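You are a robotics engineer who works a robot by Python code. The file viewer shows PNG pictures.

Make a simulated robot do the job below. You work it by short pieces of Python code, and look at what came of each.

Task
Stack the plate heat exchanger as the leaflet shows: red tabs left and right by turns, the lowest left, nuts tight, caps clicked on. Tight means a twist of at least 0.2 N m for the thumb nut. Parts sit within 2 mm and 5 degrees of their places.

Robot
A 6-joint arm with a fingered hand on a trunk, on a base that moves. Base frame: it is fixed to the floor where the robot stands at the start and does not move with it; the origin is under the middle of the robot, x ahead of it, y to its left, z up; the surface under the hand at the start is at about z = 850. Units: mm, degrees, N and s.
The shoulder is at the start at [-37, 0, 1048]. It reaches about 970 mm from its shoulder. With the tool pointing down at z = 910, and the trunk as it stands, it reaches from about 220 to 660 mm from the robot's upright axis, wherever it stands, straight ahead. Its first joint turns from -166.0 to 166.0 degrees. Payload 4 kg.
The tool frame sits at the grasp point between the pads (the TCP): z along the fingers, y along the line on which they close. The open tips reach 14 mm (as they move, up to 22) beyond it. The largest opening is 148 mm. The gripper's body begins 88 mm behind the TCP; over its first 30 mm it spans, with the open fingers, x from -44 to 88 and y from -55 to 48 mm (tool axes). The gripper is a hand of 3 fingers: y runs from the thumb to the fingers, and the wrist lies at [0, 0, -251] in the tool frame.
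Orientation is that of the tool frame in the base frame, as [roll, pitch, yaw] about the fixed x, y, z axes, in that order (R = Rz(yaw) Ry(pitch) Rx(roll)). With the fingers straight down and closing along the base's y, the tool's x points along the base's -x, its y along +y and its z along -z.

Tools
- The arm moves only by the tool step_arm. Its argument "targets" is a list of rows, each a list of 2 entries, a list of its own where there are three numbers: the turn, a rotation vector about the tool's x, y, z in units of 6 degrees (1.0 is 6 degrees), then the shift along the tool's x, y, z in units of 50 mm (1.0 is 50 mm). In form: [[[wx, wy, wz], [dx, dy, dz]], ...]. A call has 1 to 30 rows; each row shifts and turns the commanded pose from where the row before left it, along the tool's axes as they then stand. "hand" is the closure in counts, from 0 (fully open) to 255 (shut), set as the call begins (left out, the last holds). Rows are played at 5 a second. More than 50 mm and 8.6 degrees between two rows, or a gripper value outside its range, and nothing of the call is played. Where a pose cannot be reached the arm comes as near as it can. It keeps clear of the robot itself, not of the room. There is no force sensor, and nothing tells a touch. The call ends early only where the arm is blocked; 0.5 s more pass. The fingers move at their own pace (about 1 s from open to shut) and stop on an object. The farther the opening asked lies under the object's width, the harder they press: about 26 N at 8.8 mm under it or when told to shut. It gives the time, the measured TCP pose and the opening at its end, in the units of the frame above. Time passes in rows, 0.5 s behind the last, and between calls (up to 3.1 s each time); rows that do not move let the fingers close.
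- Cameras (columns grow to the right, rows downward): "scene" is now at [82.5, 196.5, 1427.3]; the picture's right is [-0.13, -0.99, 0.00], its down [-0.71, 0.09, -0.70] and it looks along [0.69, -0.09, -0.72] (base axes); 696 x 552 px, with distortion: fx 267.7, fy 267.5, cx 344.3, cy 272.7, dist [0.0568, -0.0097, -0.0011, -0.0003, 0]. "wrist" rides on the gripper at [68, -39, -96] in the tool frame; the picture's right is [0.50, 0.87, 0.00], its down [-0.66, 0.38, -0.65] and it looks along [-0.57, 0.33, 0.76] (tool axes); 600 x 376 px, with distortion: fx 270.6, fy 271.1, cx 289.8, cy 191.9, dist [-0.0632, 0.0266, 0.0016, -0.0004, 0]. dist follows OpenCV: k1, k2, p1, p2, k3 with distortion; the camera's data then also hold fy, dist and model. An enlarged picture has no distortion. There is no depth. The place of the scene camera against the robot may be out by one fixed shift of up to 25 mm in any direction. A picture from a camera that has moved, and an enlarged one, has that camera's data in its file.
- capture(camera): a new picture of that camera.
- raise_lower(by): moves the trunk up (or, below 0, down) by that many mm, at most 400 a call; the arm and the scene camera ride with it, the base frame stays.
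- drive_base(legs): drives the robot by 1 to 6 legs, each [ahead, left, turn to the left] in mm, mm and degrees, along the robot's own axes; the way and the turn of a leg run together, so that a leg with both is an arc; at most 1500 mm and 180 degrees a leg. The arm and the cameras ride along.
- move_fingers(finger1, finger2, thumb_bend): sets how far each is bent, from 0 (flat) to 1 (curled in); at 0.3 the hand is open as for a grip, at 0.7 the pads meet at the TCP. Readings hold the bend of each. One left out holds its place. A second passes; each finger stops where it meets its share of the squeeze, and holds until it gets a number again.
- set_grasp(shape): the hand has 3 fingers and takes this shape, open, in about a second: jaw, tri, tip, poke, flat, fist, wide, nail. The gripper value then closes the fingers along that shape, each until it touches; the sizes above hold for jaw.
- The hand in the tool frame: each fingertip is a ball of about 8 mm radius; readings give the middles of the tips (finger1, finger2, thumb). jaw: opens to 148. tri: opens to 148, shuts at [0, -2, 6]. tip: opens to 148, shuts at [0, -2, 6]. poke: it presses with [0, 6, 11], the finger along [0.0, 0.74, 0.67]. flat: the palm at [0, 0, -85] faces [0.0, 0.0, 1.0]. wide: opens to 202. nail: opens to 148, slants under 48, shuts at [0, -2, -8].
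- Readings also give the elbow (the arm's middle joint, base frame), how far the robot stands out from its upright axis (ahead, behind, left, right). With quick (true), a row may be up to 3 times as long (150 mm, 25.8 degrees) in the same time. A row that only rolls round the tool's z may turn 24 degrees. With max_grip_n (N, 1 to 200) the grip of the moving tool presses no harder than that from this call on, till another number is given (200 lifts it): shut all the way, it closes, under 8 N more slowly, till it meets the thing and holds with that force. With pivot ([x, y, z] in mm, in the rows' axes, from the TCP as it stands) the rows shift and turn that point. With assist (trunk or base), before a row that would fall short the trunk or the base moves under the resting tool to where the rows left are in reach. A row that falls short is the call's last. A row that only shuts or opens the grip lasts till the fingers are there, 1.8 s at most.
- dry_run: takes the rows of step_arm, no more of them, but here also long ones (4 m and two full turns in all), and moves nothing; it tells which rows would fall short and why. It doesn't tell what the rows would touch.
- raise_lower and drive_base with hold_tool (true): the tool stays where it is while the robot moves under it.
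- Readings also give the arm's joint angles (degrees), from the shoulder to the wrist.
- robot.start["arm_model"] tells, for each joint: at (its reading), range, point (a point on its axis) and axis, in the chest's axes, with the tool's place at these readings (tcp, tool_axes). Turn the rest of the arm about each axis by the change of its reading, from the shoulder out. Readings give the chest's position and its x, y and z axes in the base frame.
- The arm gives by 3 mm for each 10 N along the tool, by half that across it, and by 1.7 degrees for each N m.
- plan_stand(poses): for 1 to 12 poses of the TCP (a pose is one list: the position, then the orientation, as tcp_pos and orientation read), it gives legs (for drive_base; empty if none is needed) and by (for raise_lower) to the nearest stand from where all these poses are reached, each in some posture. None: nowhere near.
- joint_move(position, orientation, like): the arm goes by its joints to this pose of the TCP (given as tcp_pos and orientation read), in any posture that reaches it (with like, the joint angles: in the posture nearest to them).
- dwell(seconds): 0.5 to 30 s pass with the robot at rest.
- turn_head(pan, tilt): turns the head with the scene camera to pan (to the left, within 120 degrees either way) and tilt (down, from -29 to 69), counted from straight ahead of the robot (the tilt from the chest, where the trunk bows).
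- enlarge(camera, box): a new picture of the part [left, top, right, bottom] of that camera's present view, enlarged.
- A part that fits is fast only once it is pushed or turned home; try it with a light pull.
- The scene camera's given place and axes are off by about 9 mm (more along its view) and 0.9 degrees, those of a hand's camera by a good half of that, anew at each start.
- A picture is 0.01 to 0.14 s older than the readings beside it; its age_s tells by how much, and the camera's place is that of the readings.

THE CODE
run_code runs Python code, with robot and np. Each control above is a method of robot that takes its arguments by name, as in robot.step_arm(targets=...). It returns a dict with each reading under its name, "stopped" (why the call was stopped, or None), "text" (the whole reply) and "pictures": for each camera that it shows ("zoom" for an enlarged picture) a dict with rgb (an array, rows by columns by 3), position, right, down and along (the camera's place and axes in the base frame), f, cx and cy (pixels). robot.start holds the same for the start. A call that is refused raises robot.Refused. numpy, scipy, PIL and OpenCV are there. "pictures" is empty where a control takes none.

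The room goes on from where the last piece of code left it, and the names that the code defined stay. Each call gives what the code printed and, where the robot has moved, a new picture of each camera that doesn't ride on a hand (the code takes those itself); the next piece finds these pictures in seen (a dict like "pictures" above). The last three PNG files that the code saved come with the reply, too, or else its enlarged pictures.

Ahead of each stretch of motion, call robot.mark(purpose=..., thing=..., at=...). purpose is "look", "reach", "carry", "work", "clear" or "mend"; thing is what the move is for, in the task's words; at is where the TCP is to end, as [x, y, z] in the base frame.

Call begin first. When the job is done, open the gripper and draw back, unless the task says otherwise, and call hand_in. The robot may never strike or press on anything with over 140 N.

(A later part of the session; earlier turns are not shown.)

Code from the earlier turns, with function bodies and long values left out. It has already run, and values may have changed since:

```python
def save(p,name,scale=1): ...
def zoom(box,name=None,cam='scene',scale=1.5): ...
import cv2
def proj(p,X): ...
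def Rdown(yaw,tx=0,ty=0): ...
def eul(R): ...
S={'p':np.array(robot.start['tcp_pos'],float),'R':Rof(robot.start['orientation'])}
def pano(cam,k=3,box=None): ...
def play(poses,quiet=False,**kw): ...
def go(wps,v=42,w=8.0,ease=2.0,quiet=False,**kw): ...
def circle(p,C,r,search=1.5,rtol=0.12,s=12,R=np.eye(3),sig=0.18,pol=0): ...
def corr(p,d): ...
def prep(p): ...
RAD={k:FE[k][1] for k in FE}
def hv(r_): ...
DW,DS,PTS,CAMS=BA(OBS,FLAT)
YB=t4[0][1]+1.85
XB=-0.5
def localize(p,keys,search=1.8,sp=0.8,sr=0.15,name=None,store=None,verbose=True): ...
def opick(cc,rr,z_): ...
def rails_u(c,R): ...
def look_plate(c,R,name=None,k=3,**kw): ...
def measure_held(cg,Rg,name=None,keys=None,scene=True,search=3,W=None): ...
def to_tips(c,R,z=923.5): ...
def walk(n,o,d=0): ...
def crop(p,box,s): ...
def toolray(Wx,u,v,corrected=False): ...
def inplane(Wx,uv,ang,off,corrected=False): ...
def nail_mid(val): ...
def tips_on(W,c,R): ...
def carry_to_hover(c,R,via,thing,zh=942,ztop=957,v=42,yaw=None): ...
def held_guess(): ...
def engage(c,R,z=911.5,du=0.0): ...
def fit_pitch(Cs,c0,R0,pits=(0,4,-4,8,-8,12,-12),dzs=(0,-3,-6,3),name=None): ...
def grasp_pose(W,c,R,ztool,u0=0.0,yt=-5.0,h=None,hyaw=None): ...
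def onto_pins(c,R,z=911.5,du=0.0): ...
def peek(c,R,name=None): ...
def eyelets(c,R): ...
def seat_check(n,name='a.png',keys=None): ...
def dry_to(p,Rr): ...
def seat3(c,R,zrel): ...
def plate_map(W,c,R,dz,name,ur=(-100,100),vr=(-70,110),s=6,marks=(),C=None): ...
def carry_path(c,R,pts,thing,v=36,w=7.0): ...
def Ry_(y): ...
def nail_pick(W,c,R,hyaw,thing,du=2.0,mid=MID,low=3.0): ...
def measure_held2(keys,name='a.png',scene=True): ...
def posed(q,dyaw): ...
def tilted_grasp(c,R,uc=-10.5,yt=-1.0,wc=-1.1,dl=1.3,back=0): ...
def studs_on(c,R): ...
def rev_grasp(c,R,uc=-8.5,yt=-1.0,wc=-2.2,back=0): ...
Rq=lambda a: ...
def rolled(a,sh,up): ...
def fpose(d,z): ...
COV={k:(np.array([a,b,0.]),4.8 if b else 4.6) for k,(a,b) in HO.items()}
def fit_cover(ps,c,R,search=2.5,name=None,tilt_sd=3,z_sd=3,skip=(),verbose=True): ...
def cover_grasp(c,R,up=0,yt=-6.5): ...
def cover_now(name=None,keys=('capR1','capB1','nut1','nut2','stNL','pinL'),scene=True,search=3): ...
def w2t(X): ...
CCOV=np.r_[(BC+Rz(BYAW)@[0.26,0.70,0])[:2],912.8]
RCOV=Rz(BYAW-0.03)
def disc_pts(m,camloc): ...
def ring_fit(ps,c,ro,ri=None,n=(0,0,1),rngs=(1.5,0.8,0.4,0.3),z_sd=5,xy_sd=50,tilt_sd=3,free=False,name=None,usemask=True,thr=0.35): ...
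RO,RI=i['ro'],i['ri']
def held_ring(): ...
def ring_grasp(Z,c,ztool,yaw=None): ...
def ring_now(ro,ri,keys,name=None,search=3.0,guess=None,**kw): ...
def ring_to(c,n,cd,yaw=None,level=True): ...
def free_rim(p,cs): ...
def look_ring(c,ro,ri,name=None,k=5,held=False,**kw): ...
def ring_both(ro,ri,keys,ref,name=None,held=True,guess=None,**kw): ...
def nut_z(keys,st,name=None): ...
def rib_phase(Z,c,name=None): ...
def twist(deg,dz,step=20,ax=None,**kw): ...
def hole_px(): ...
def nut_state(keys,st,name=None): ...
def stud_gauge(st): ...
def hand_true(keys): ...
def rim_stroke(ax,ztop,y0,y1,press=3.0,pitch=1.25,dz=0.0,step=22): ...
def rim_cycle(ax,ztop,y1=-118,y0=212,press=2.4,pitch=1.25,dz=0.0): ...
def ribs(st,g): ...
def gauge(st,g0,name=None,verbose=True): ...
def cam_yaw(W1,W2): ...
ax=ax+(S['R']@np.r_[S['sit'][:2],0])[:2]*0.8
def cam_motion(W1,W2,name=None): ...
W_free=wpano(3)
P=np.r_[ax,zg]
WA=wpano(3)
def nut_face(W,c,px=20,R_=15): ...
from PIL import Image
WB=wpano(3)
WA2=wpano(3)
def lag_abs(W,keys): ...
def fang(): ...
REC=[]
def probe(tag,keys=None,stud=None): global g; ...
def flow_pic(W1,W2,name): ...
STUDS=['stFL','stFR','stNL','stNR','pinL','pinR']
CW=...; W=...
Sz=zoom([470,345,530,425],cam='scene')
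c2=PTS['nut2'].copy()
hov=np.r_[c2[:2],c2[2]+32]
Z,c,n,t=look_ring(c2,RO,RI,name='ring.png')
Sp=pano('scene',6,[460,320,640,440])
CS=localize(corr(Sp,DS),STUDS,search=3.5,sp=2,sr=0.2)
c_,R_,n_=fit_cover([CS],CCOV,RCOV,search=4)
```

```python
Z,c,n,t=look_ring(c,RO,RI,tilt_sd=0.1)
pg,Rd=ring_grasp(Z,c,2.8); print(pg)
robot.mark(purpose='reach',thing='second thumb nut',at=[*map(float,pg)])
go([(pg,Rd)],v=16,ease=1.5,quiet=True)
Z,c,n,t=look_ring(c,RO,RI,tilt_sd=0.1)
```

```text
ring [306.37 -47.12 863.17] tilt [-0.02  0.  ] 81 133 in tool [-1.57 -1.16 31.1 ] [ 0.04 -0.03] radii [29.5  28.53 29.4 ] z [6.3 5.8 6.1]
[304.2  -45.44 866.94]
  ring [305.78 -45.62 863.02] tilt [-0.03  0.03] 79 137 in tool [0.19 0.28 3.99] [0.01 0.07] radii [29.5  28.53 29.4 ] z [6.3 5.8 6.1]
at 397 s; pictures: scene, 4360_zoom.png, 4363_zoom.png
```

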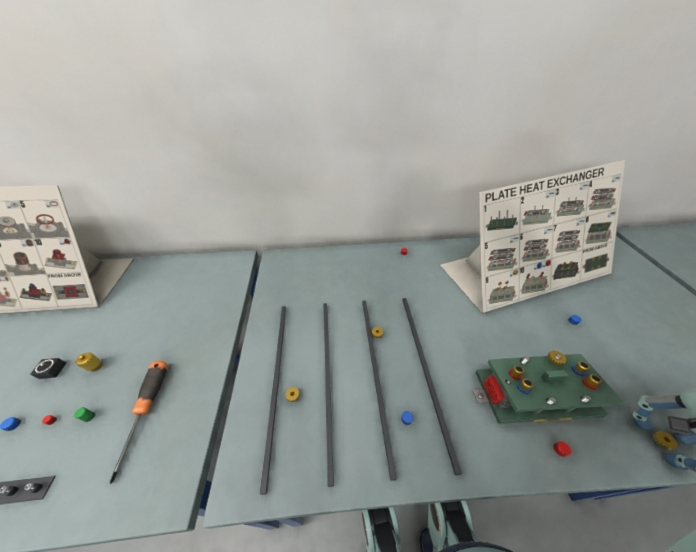

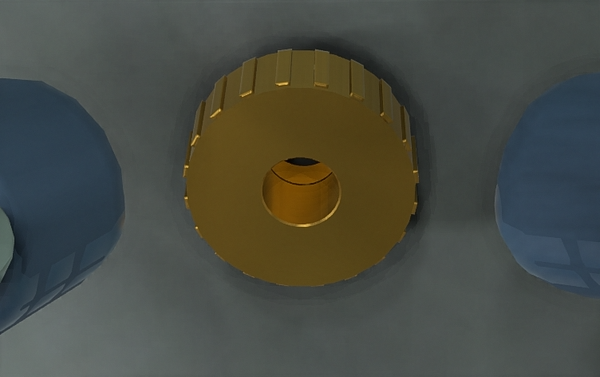

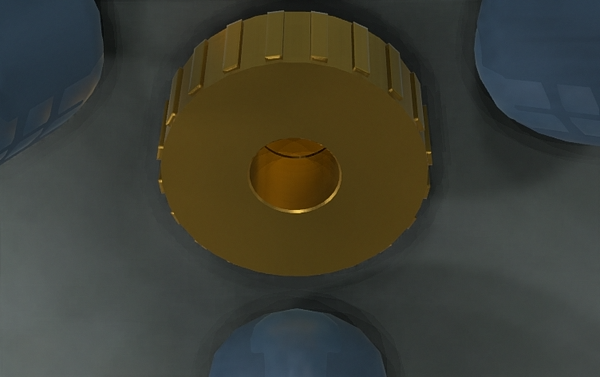

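```python
pg2=S['p']+[0,0,-1.1]
play([(pg2,Rd)]*4,hand=255,max_grip_n=15,quiet=True)
Z,c,n,t=look_ring(c,RO,RI,held=True,name='ring.png')
```

```text
ring [304.44 -46.7  862.6 ] tilt [0.05 0.33] 54 89 in tool [-0.98  1.1   2.91] [-0.17  0.07] radii [19.91 18.58 20.6 ] z [7.  7.4 6. ]
at 398 s; pictures: scene, ring.png
```

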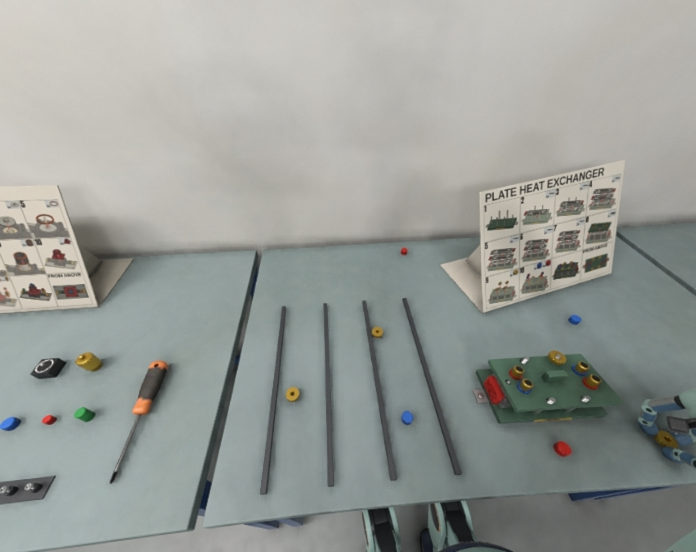

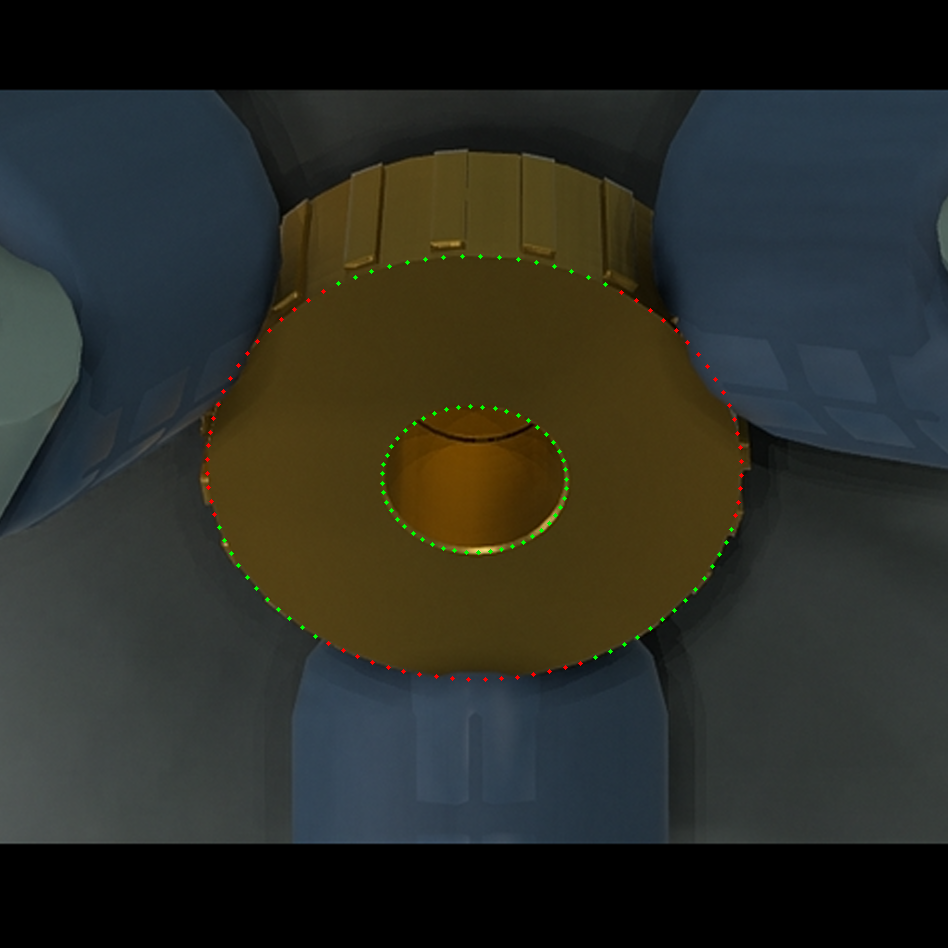

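```python
PTS.pop('nut2',None); st=PTS['stNL'].copy()
KNL=['stFL','stFR','stNR','pinL','pinR','capR1','capB1','capB2']
pd_,Rd=ring_to(c,n,st+[0,0,18.5],yaw=155,level=False); print(pd_)
robot.mark(purpose='carry',thing='second thumb nut',at=[*map(float,pd_)])
p0=S['p'].copy()
go([(p0+[0,0,14],Rdown(60),12),([322,5,950],Rdown(88)),([358,112,962],Rdown(142)),(pd_,Rd,18)],v=34,w=14,quick=True)
c,n=ring_both(RO,RI,KNL,st,name='ring.png')
c_,R_,n_=fit_cover([S['CS'],S['C']],c_,R_,search=3); save(S['W'],'w_now.png',0.6)
```

```text
[370.12 148.17 951.27]
time_s: 401.3 | tcp_pos: [372.0, 147.7, 950.4] | orientation: [-179.8, 0.0, 154.7] | gripper_width: 21.2 | bend: [0.65, 0.65, 0.64] | fingertips: [[16.2, 9.0, 6.0], [-14.9, 7.9, 4.9], [0.1, -17.7, 4.5]] | joint angles: [40.6, -9.2, 0.0, 137.1, 9.4, 44.5, -111.8] | robot x, y, heading: [170.1, 329.8, -0.1] | stopped: None
   err [ 1.88 -0.47 -0.87] [0.2 0.  0.3]
  ring [370.97 149.88 948.  ] tilt [-0.22  0.29] 38 86 in tool [0.23 0.87 1.59] [-0.13  0.03] radii [18.53 16.86 17.7 ] z [6.  4.9 4.5]
  loc [-1.56  1.2  -0.1   0.09  0.1  -0.05] {'stFL': 4.2, 'stFR': 0.4, 'stNR': 0.2, 'pinL': 0.3, 'pinR': 3.3, 'capR1': 0.3, 'capB1': 0.4, 'capB2': 0.3}
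  true [371.75 148.61 948.75] tilt [-0.12  0.25]
  wrist [ 0.39  0.1  19.21]  both [ 1.06  0.19 18.21] tilt [-0.04 -0.69] 93 134
  cover [408.03 117.32 914.19] [ 5.37 -0.53 86.64] {'hL0': 0.5, 'nLF0': 0.8, 'nLN0': 0.6, 'hL1': 0.1, 'nLF1': 0.1, 'nLN1': 0.4}
at 401 s; pictures: scene, ring.png, w_now.png
```

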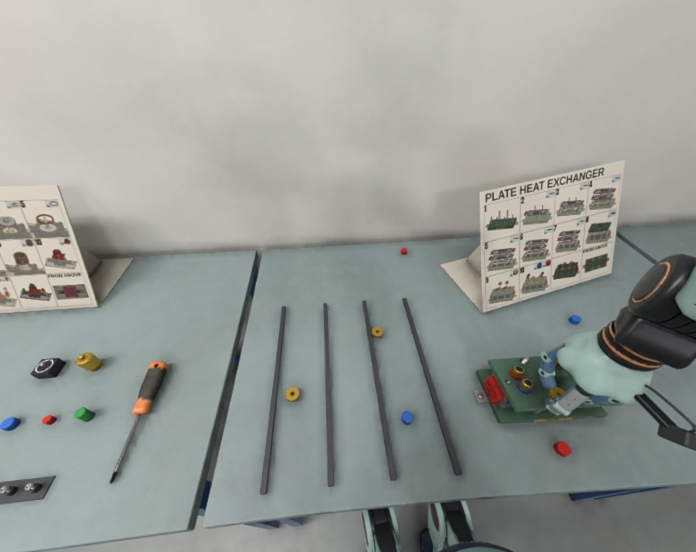

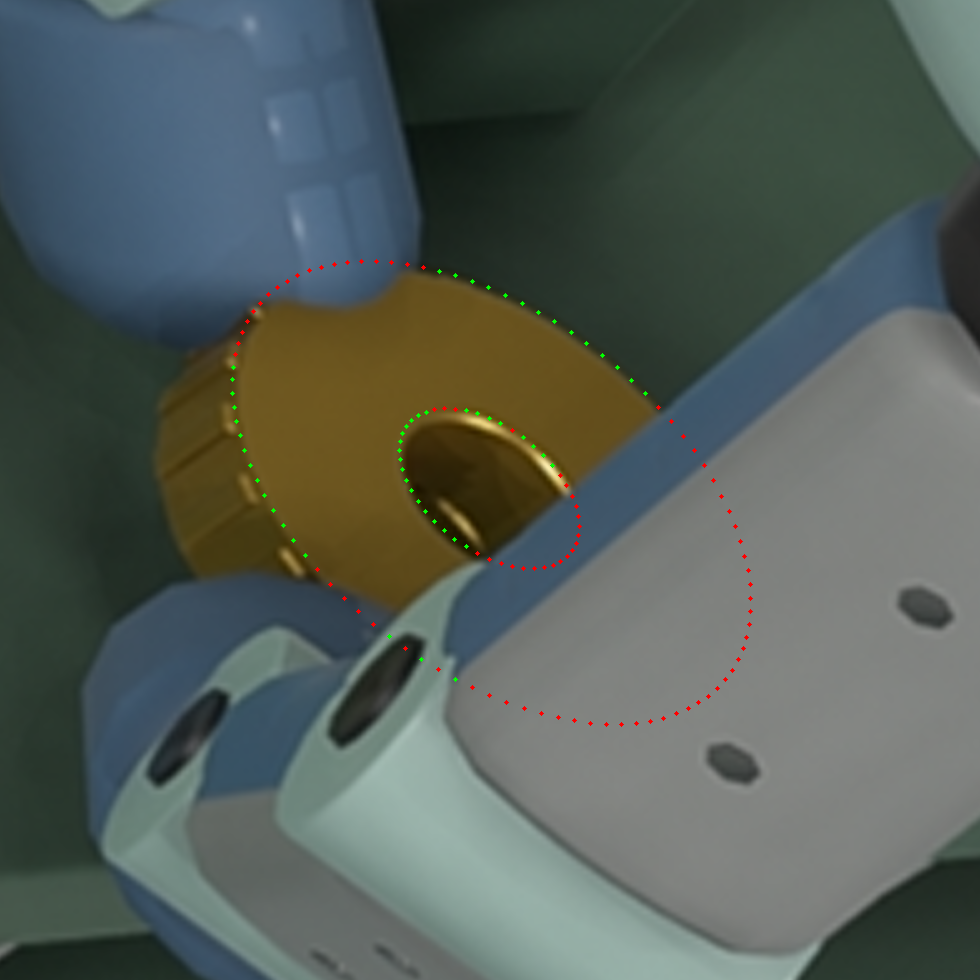

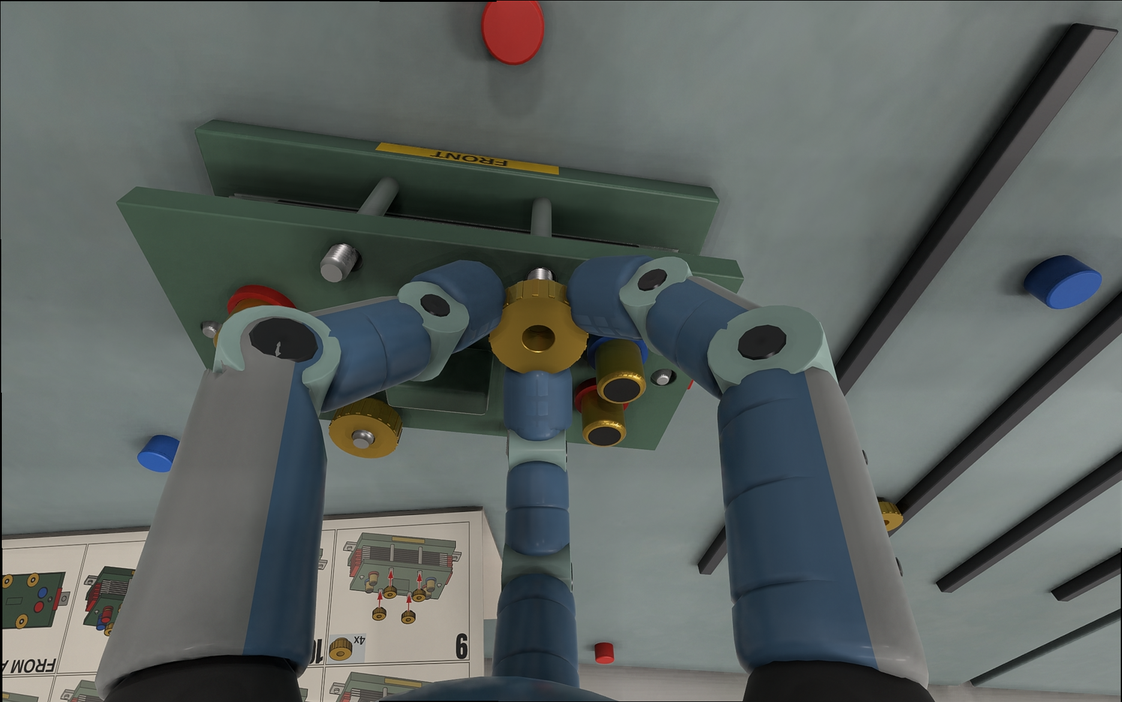

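```python
pd_,Rd=ring_to(c,n,st+[0,0,14.6],level=False)
robot.mark(purpose='carry',thing='second thumb nut',at=[*map(float,pd_-[0,0,13])])
play([(pd_,Rd)],quiet=True)
c,n=ring_both(RO,RI,KNL,st)
```

```text
ring [370.77 150.08 945.27] tilt [-0.25  0.14] 36 84 in tool [0.22 0.87 1.61] [-0.13 -0.02] radii [18.53 16.86 17.7 ] z [6.  4.9 4.5]
  loc [-0.66  0.25 -0.52  0.12 -0.06  0.08] {'stFL': 7.7, 'stFR': 0.3, 'stNR': 0.2, 'pinL': 0.3, 'pinR': 3.4, 'capR1': 0.4, 'capB1': 0.3, 'capB2': 0.3}
  true [370.46 149.28 945.67] tilt [-0.13  0.14]
  wrist [-0.91  0.77 16.13]  both [-1.57  0.85 16.87] tilt [0.96 1.61] 85 140
at 402 s; pictures: scene, 4421_zoom.png, 4422_zoom.png, 4423_zoom.png
```

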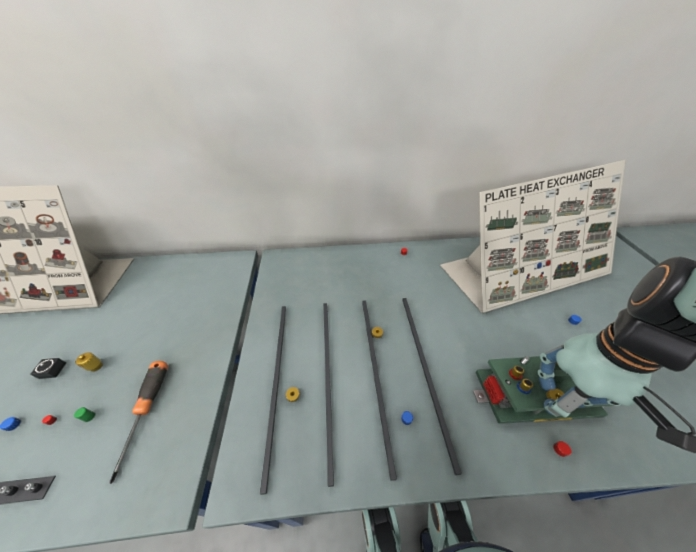

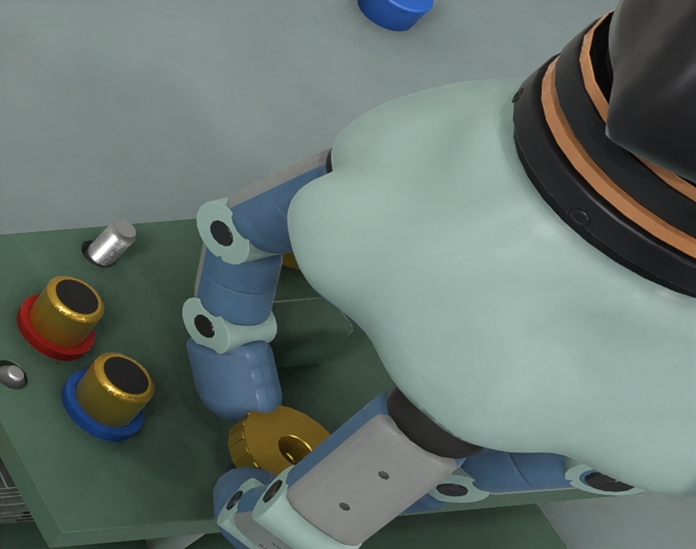

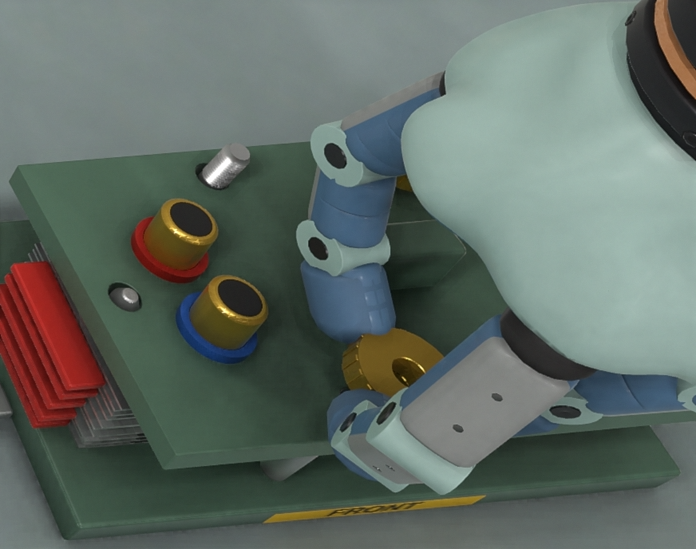

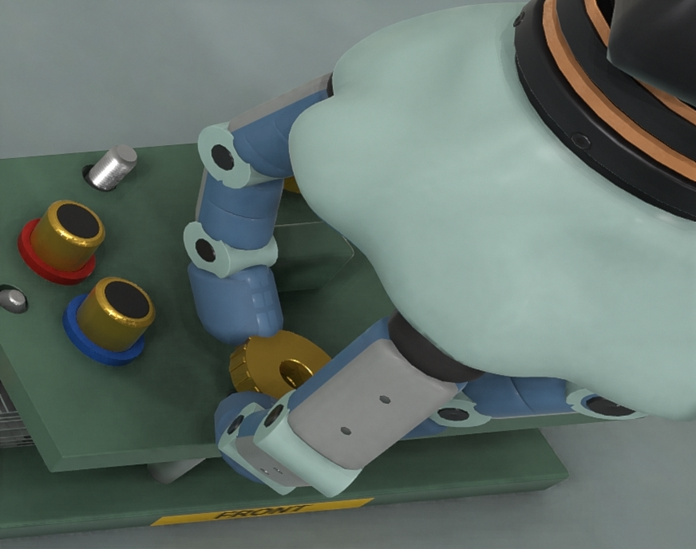

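```python
cw=st+[-0.95,0.75,16.1]
p1,Rd=ring_to(cw,n,st+[0,0,14.2],level=False)
play([(p1,Rd),(p1-[0,0,3],Rd),(p1-[0,0,7],Rd),(p1-[0,0,11],Rd),(p1-[0,0,13.2],Rd)])
c,n=ring_now(RO,RI,KNL,held=True); print(c-st); save(S['Z'],'a.png',1.3)
c_,R_,n_=fit_cover([S['C']],c_,R_,search=3); save(S['W'],'w_now.png',0.6)
```

```text
time_s: 403.3 | tcp_pos: [371.5, 147.7, 932.8] | orientation: [-179.9, 0.0, 154.6] | gripper_width: 22.2 | bend: [0.65, 0.66, 0.64] | fingertips: [[16.2, 9.0, 6.0], [-14.2, 8.6, 4.4], [0.1, -17.7, 4.5]] | joint angles: [40.5, -6.9, 0.0, 138.4, 10.1, 40.9, -112.5] | robot x, y, heading: [170.1, 329.8, -0.1] | stopped: None
   err [1.49 0.47 0.24] [0.1 0.  0.4]
  ring [371.7  150.39 930.39] tilt [-0.01  0.36] 44 82 in tool [0.15 1.44 1.58] [ 0.03 -0.24] radii [18.53 16.6  17.7 ] z [6.  4.4 4.5]
  loc [-2.01  0.33 -0.65  0.11  0.09  0.02] {'stFL': 7.8, 'stFR': 0.4, 'stNR': 14.7, 'pinL': 0.2, 'pinR': 3.9, 'capR1': 0.2, 'capB1': 0.3, 'capB2': 0.1}
  true [371.46 148.57 930.96] tilt [0.11 0.29]
[0.09 0.06 1.42]
  cover [408.09 117.14 913.36] [ 3.44 -0.5  86.71] {'hL0': 0.0, 'nLF0': 0.0, 'nLN0': 0.0}
at 403 s; pictures: scene, a.png, w_now.png
```

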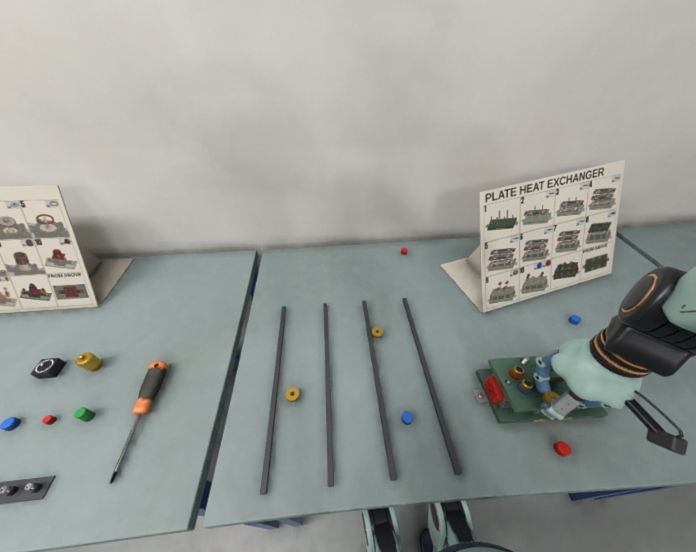

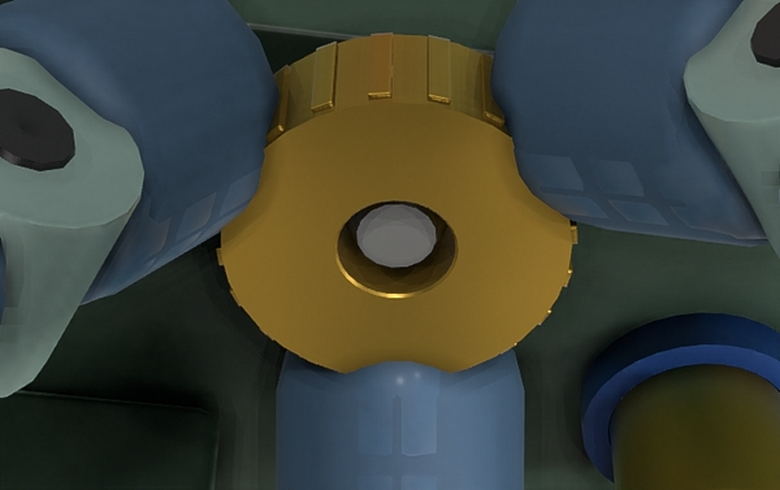

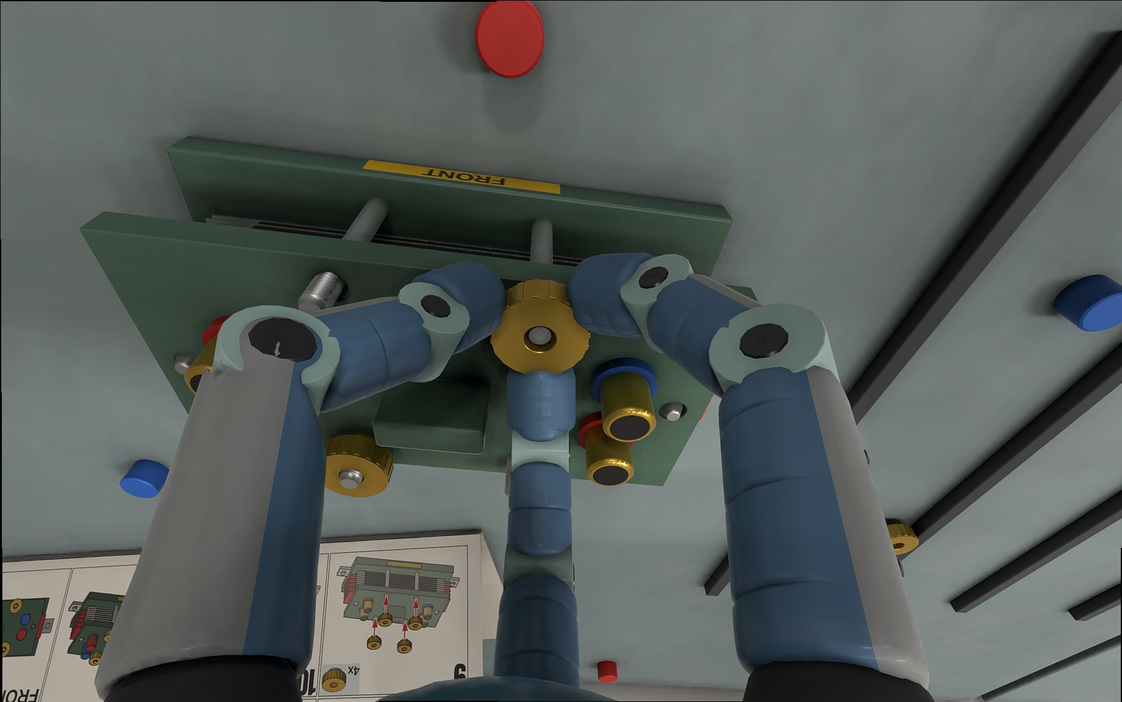

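```python
robot.mark(purpose='work',thing='second thumb nut',at=[*map(float,st[:2]),940.])
twist(-24,-0.9,step=12,quiet=True)
hc,hR=hand_true(KNL); print('hand',hc-st,'cmd',S['p']-st)
off=hc-(S['p']+S['R']@[XB,YB,0]); print(off)
g=gauge(st,1.4,'a.png')
```

```text
loc [-1.38  0.96  0.81  0.19  0.37 -0.33] {'stFL': 0.1, 'stFR': 0.1, 'pinL': 16.6, 'capR1': 0.2, 'capB1': 0.3}
hand [-0.1  -0.89  2.8 ] cmd [-1.89 -1.22  2.12]
[1.21 0.5  0.67]
  gauge 1.53 (22/50, stud 1.5) stud in tool [0.5 0.9 3. ] yaw cmd 131.0 cam 130.92 ribs in hand 14.0 in room 10.8 tips [[17.5, 7.3, 5.5], [-12.8, 11.8, 4.8], [0.1, -17.7, 4.5]]
at 404 s; pictures: scene, a.png
```

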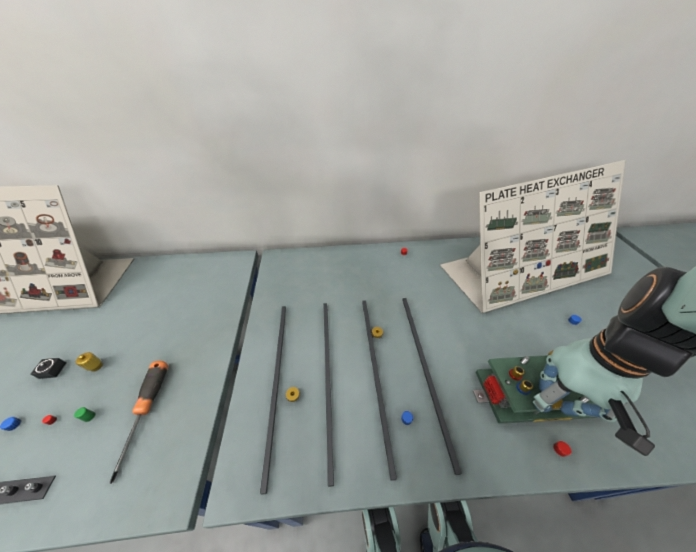

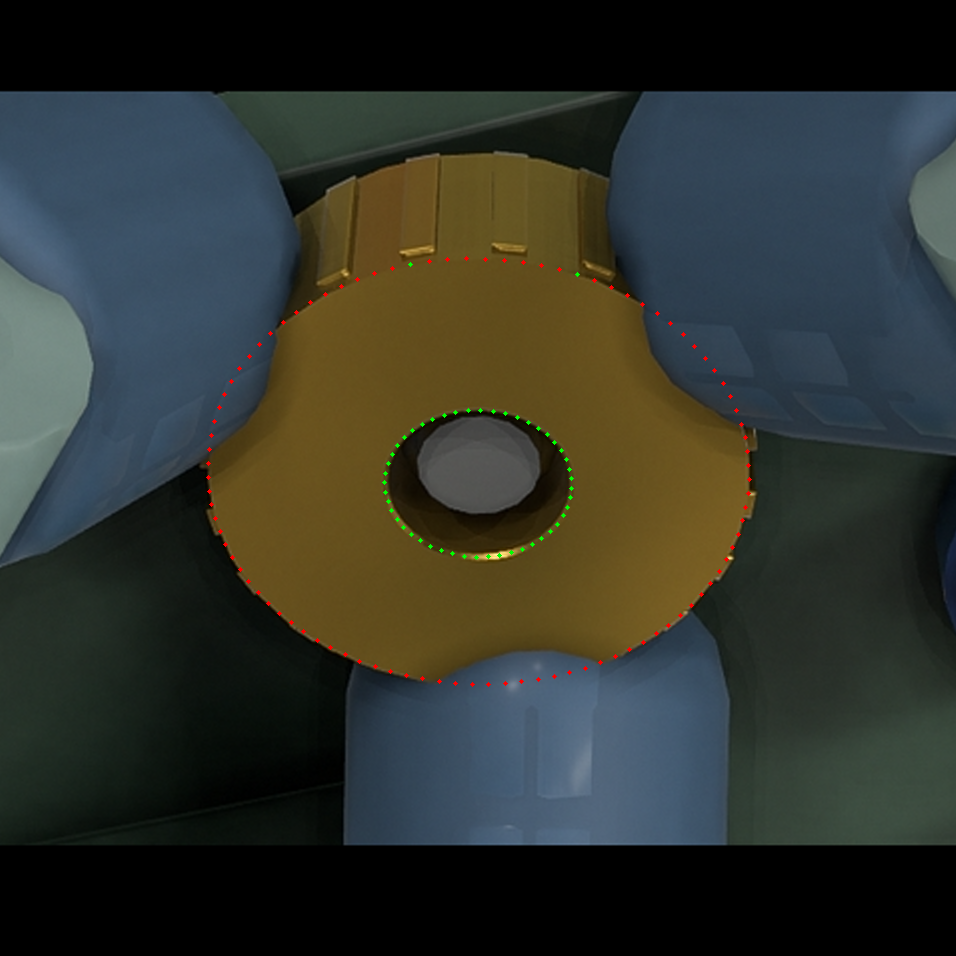

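```python
def rim_cycle(ax,ztop,y1=-118,y0=212,press=2.4,pitch=1.25,dz=0.0,**kw):
    """lift off the rim, wind back to y0, press, turn to y1"""
    ya=S['yaw']; zt=ztop+13.8-dz; ps=[]
    if abs(ya-y0)>1:
        if S['p'][2]<zt+1: ps=[(np.r_[ax,zt+2.8],Rdown(ya))]
        n=int(np.ceil(abs(y0-ya)/25.4))
        ps+=[(np.r_[ax,zt+(3.8 if k<n-1 else 2.8)],Rdown(y)) for k,y in enumerate(np.linspace(ya,y0,n+1)[1:])]
    n=int(np.ceil(abs(y0-y1)/23.6)); ps+=[(np.r_[ax,zt-press],Rdown(y0))]
    ps+=[(np.r_[ax,zt-press-pitch*(y0-y)/360],Rdown(y)) for y in np.linspace(y0,y1,n+1)[1:]]
    r=play(ps,quick=True,quiet=True,**kw); S['yaw']=y1; print('  t',r['time_s'],'err',(S['mp']-S['p']).round(1),'j7',r['joint angles'][-1],r['stopped']); return r
ax=st[:2]-[1.5,0.1]; dzc=0.5
p0=S['p'].copy()
play([(p0,Rdown(131)),(np.r_[ax,p0[2]+7],Rdown(136)),(np.r_[ax,st[2]+g+18],Rdown(150))],hand=hv(22.5),max_grip_n=200,quick=True,quiet=True); S['yaw']=150
g=gauge(st,g); hc,hR=hand_true(KNL); print('hand',hc-st,'cmd',S['p']-st)
c_,R_,n_=fit_cover([S['C']],c_,R_,search=3)
```

```text
gauge 1.58 (25/52, stud 1.6) stud in tool [ 0.5  0.4 19.3] yaw cmd 150.0 cam 150.06 ribs in hand 16.4 in room 14.0 tips [[19.4, 10.3, 5.2], [-17.4, 12.0, 4.9], [0.0, -21.1, 4.8]]
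  loc [-0.6   0.41  0.97  0.09 -0.01  0.11] {'stFL': 12.4, 'stFR': 0.1, 'stNR': 0.3, 'pinL': 0.4, 'pinR': 14.6, 'capR1': 0.2, 'capB1': 10.0, 'capB2': 0.2}
hand [ 0.44 -0.47 18.75] cmd [-1.5  -0.1  19.53]
  cover [408.05 117.   913.33] [ 3.13 -0.47 86.73] {'hL0': 0.0, 'nLF0': 0.0, 'nLN0': 0.0}
at 406 s; pictures: scene, 4485_zoom.png, 4486_zoom.png, 4487_zoom.png
```

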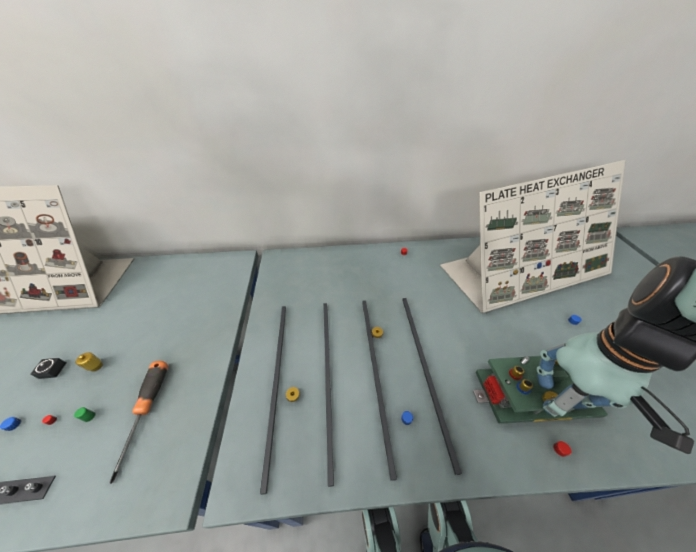

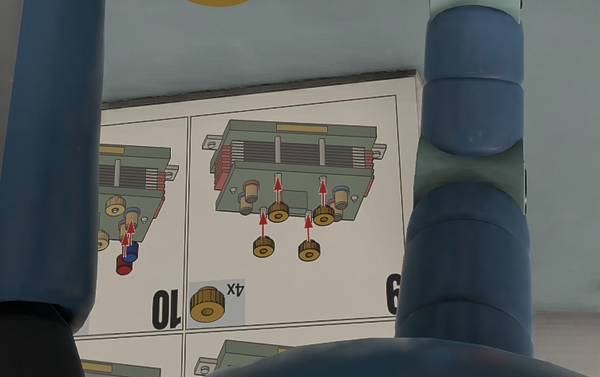

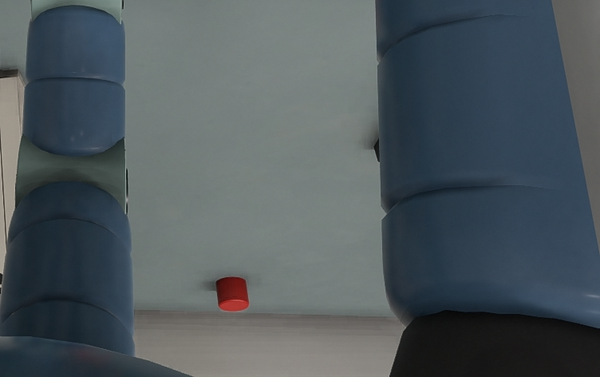

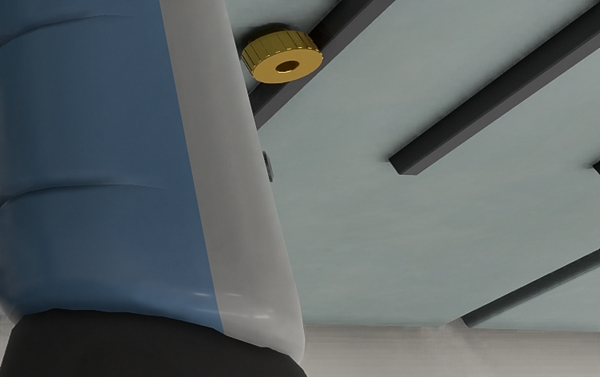

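```python
ax=ax+[-0.35,0.4]; dzc=-0.4
robot.mark(purpose='work',thing='second thumb nut',at=[*map(float,ax),940.])
rim_cycle(ax,st[2]+g,dz=dzc,hand=hv(16)); g=gauge(st,g-1.0)
if g<1.0:
    rim_cycle(ax,st[2]+g,dz=dzc); g=gauge(st,g-1.0,'a.png')
hc,hR=hand_true(KNL); print('hand',hc-st,'cmd',S['p']-st); save(S['W'],'w_now.png',0.6)
```

```text
t 409.8 err [0.9 0.1 4.6] j7 159.6 None
  gauge 0.65 (45/60, stud 1.6) stud in tool [-1.3  1.2 15.4] yaw cmd -118.0 cam -117.56 ribs in hand 13.8 in room 14.1 tips [[13.8, 7.9, 6.1], [-13.0, 8.1, 5.9], [0.1, -15.8, 6.4]]
  t 416.1 err [-0.   0.7  0.7] j7 160.1 None
  gauge -0.43 (46/60, stud 1.7) stud in tool [-0.4  0.6 11.4] yaw cmd -118.0 cam -117.96 ribs in hand 2.3 in room 2.1 tips [[15.1, 8.3, 6.3], [-14.0, 8.1, 5.8], [0.1, -15.8, 6.4]]
  loc [-2.54 -0.07 -0.14  0.12  0.15 -0.09] {'stFL': 0.1, 'stFR': 0.4, 'stNR': 0.3, 'pinL': 0.6, 'capR1': 0.4, 'capB2': 0.5}
hand [ 0.31 -0.67 11.27] cmd [-1.85  0.3  11.3 ]
at 416 s; pictures: scene, a.png, w_now.png
```

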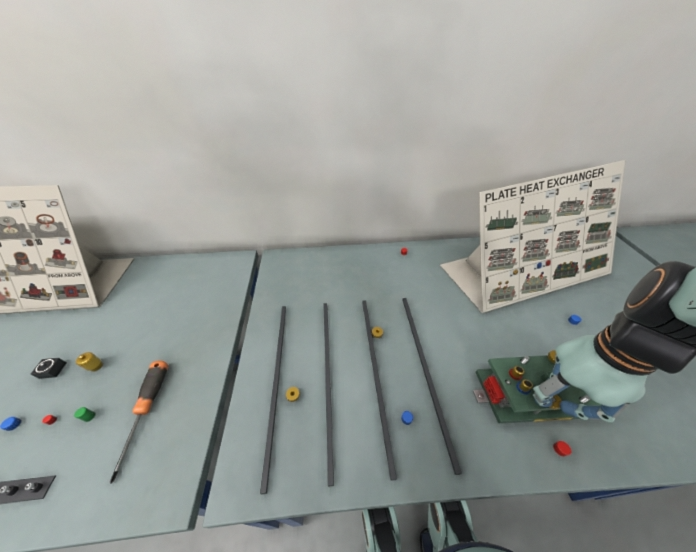

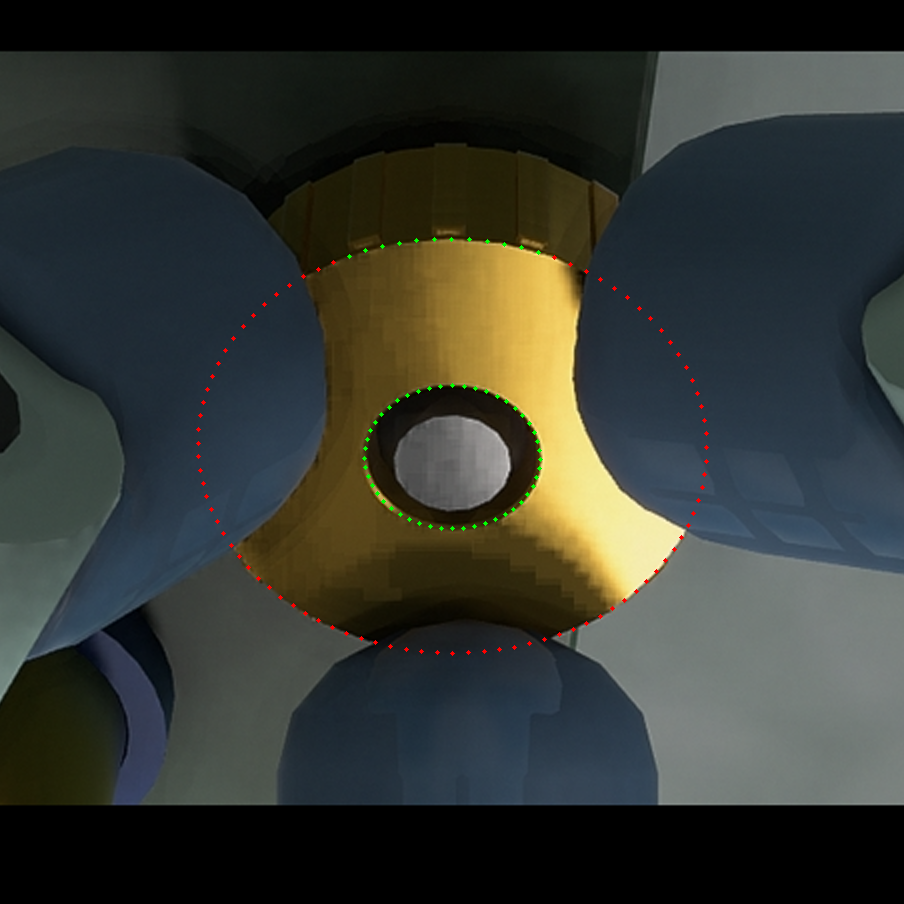

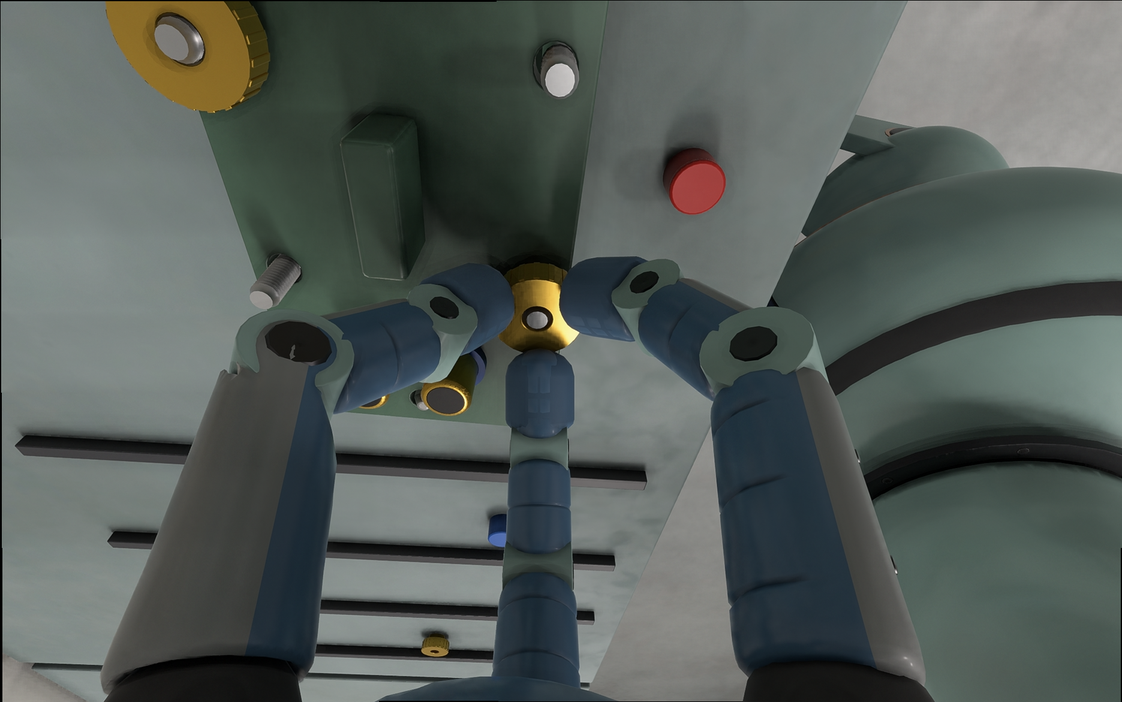

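```python
ax=ax+[-0.2,0.5]; dzc=-0.4
for k in range(2):
    rim_cycle(ax,st[2]+g,dz=dzc,press=3.6); g=gauge(st,g-1.0,'a.png')
hc,hR=hand_true(KNL); print('hand',hc-st,'cmd',S['p']-st)
def cover_now(name=None,wrist=True):
    global c_,R_
    Sp=pano('scene',6,[460,320,640,440]); CS=localize(corr(Sp,DS),STUDS,search=3.5,sp=2,sr=0.2); S['CS']=CS
    if name: save(Sp,name,1)
    c_,R_,n_=fit_cover([CS,S['C']] if wrist else [CS],c_,R_,search=3); return c_,R_
cover_now('sc.png')
```

```text
t 422.4 err [-0.2  0.3  2.4] j7 159.9 None
  gauge -1.46 (33/45, stud 1.3) stud in tool [-0.4  0.1 10.6] yaw cmd -118.0 cam -117.97 ribs in hand 12.3 in room 11.5 tips [[13.3, 6.3, 4.9], [-12.1, 8.6, 5.3], [0.3, -13.3, 5.0]]
  t 428.6 err [ 1.  -0.8  1.3] j7 159.8 None
  gauge -2.56 (37/55, stud 1.5) stud in tool [-1.4  2.   8.8] yaw cmd -118.0 cam -117.91 ribs in hand 8.4 in room 8.6 tips [[15.6, 8.2, 6.6], [-16.8, 5.4, 7.2], [-0.5, -17.0, 5.9]]
  loc [-3.91 -1.24  0.22  0.13  0.46 -0.44] {'stFL': 0.1, 'stFR': 0.5, 'stNR': 0.6, 'pinL': 0.9, 'capR1': 0.2, 'capB2': 0.7}
hand [ 1.01 -1.34  7.7 ] cmd [-2.05  0.8   7.99]
  loc [-0.38  0.39 -0.3  -0.03  0.   -0.08] {'stFL': 0.4, 'stFR': 13.3, 'stNL': 0.4, 'stNR': 12.5, 'pinL': 0.7, 'pinR': 9.1}
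  cover [407.74 116.62 912.57] [ 1.11  0.32 86.52] {'nLF0': 0.1, 'nLN0': 0.2, 'nLN1': 0.1}
at 429 s; pictures: scene, a.png, sc.png
```

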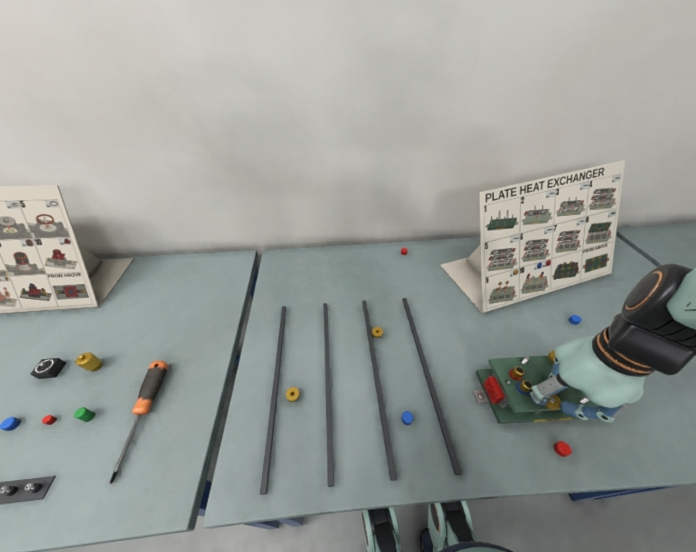

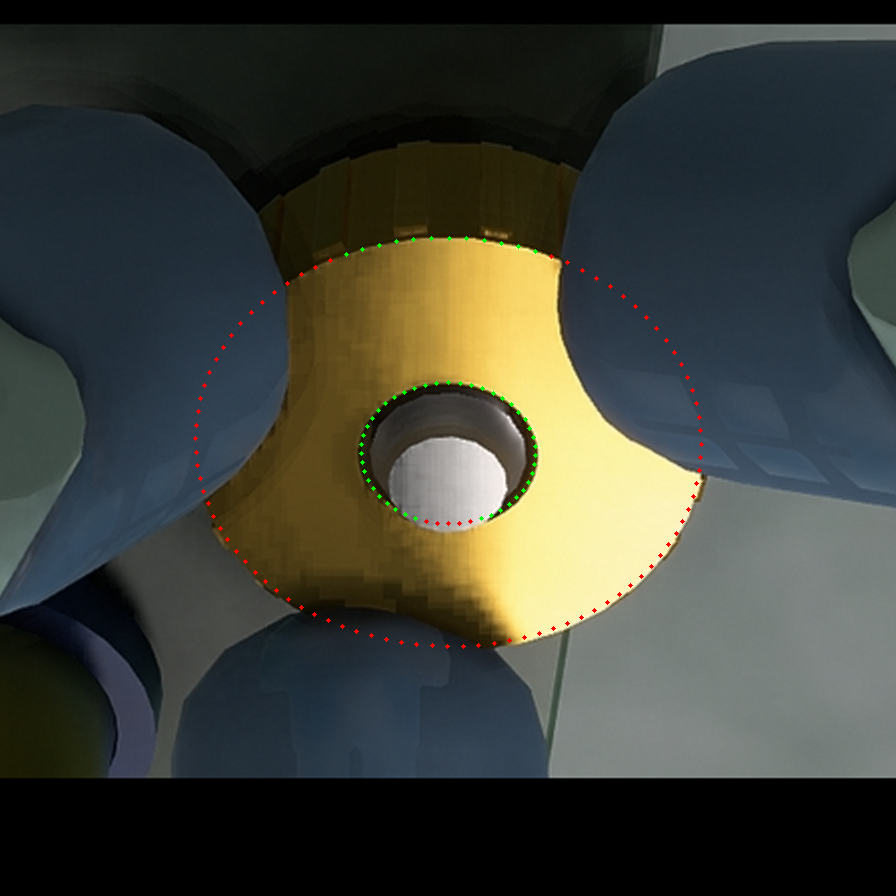

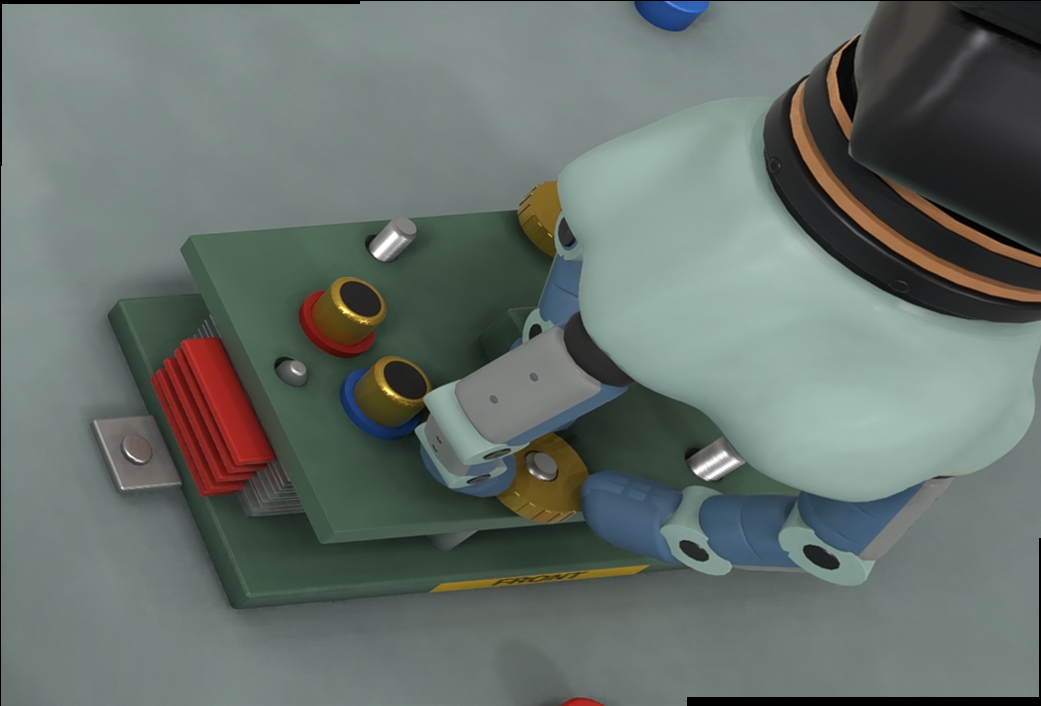

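```python
CS=S['CS']
for nm,c0 in(('nut3',[581.3,403.4,863.25]),('nut4',[465,612,863.25])):
    p0=robot.capture(camera='scene')['pictures']['scene']; uv=proj(corr(p0,DS),np.array(c0)); Z=zoom([uv[0]-58,uv[1]-46,uv[0]+58,uv[1]+46],cam='scene')
    C=dict(Z,position=CS['position'],right=CS['right'],down=CS['down'],along=CS['along'])
    cc_,nn,i=ring_fit([C],np.array(c0),RO,RI,rngs=(4,2,1,0.5),z_sd=0.05,tilt_sd=0.05); print(nm,cc_,i['inl'],i['n']); PTS[nm]=cc_; RAD[nm]=4.5
    x=np.arange(-50,50,0.125); X,Y=np.meshgrid(x,x); uv=proj(C,np.r_[cc_[:2],859]+np.stack([-Y,-X,0*X],-1)).astype(np.float32)
    im=cv2.remap(Z['rgb'],uv[...,0],uv[...,1],cv2.INTER_CUBIC); im=np.clip(im*1.5,0,255).astype(np.uint8)
    for k in range(0,800,80): cv2.line(im,(k,395),(k,405),(255,0,0),1); cv2.line(im,(395,k),(405,k),(255,0,0),1)
    Image.fromarray(im).save(nm+'.png')
```

```text
nut3 [581.75 403.   863.25] 121 144
nut4 [464.8  614.53 863.25] 24 44
at 429 s; pictures: nut3.png, nut4.png
```

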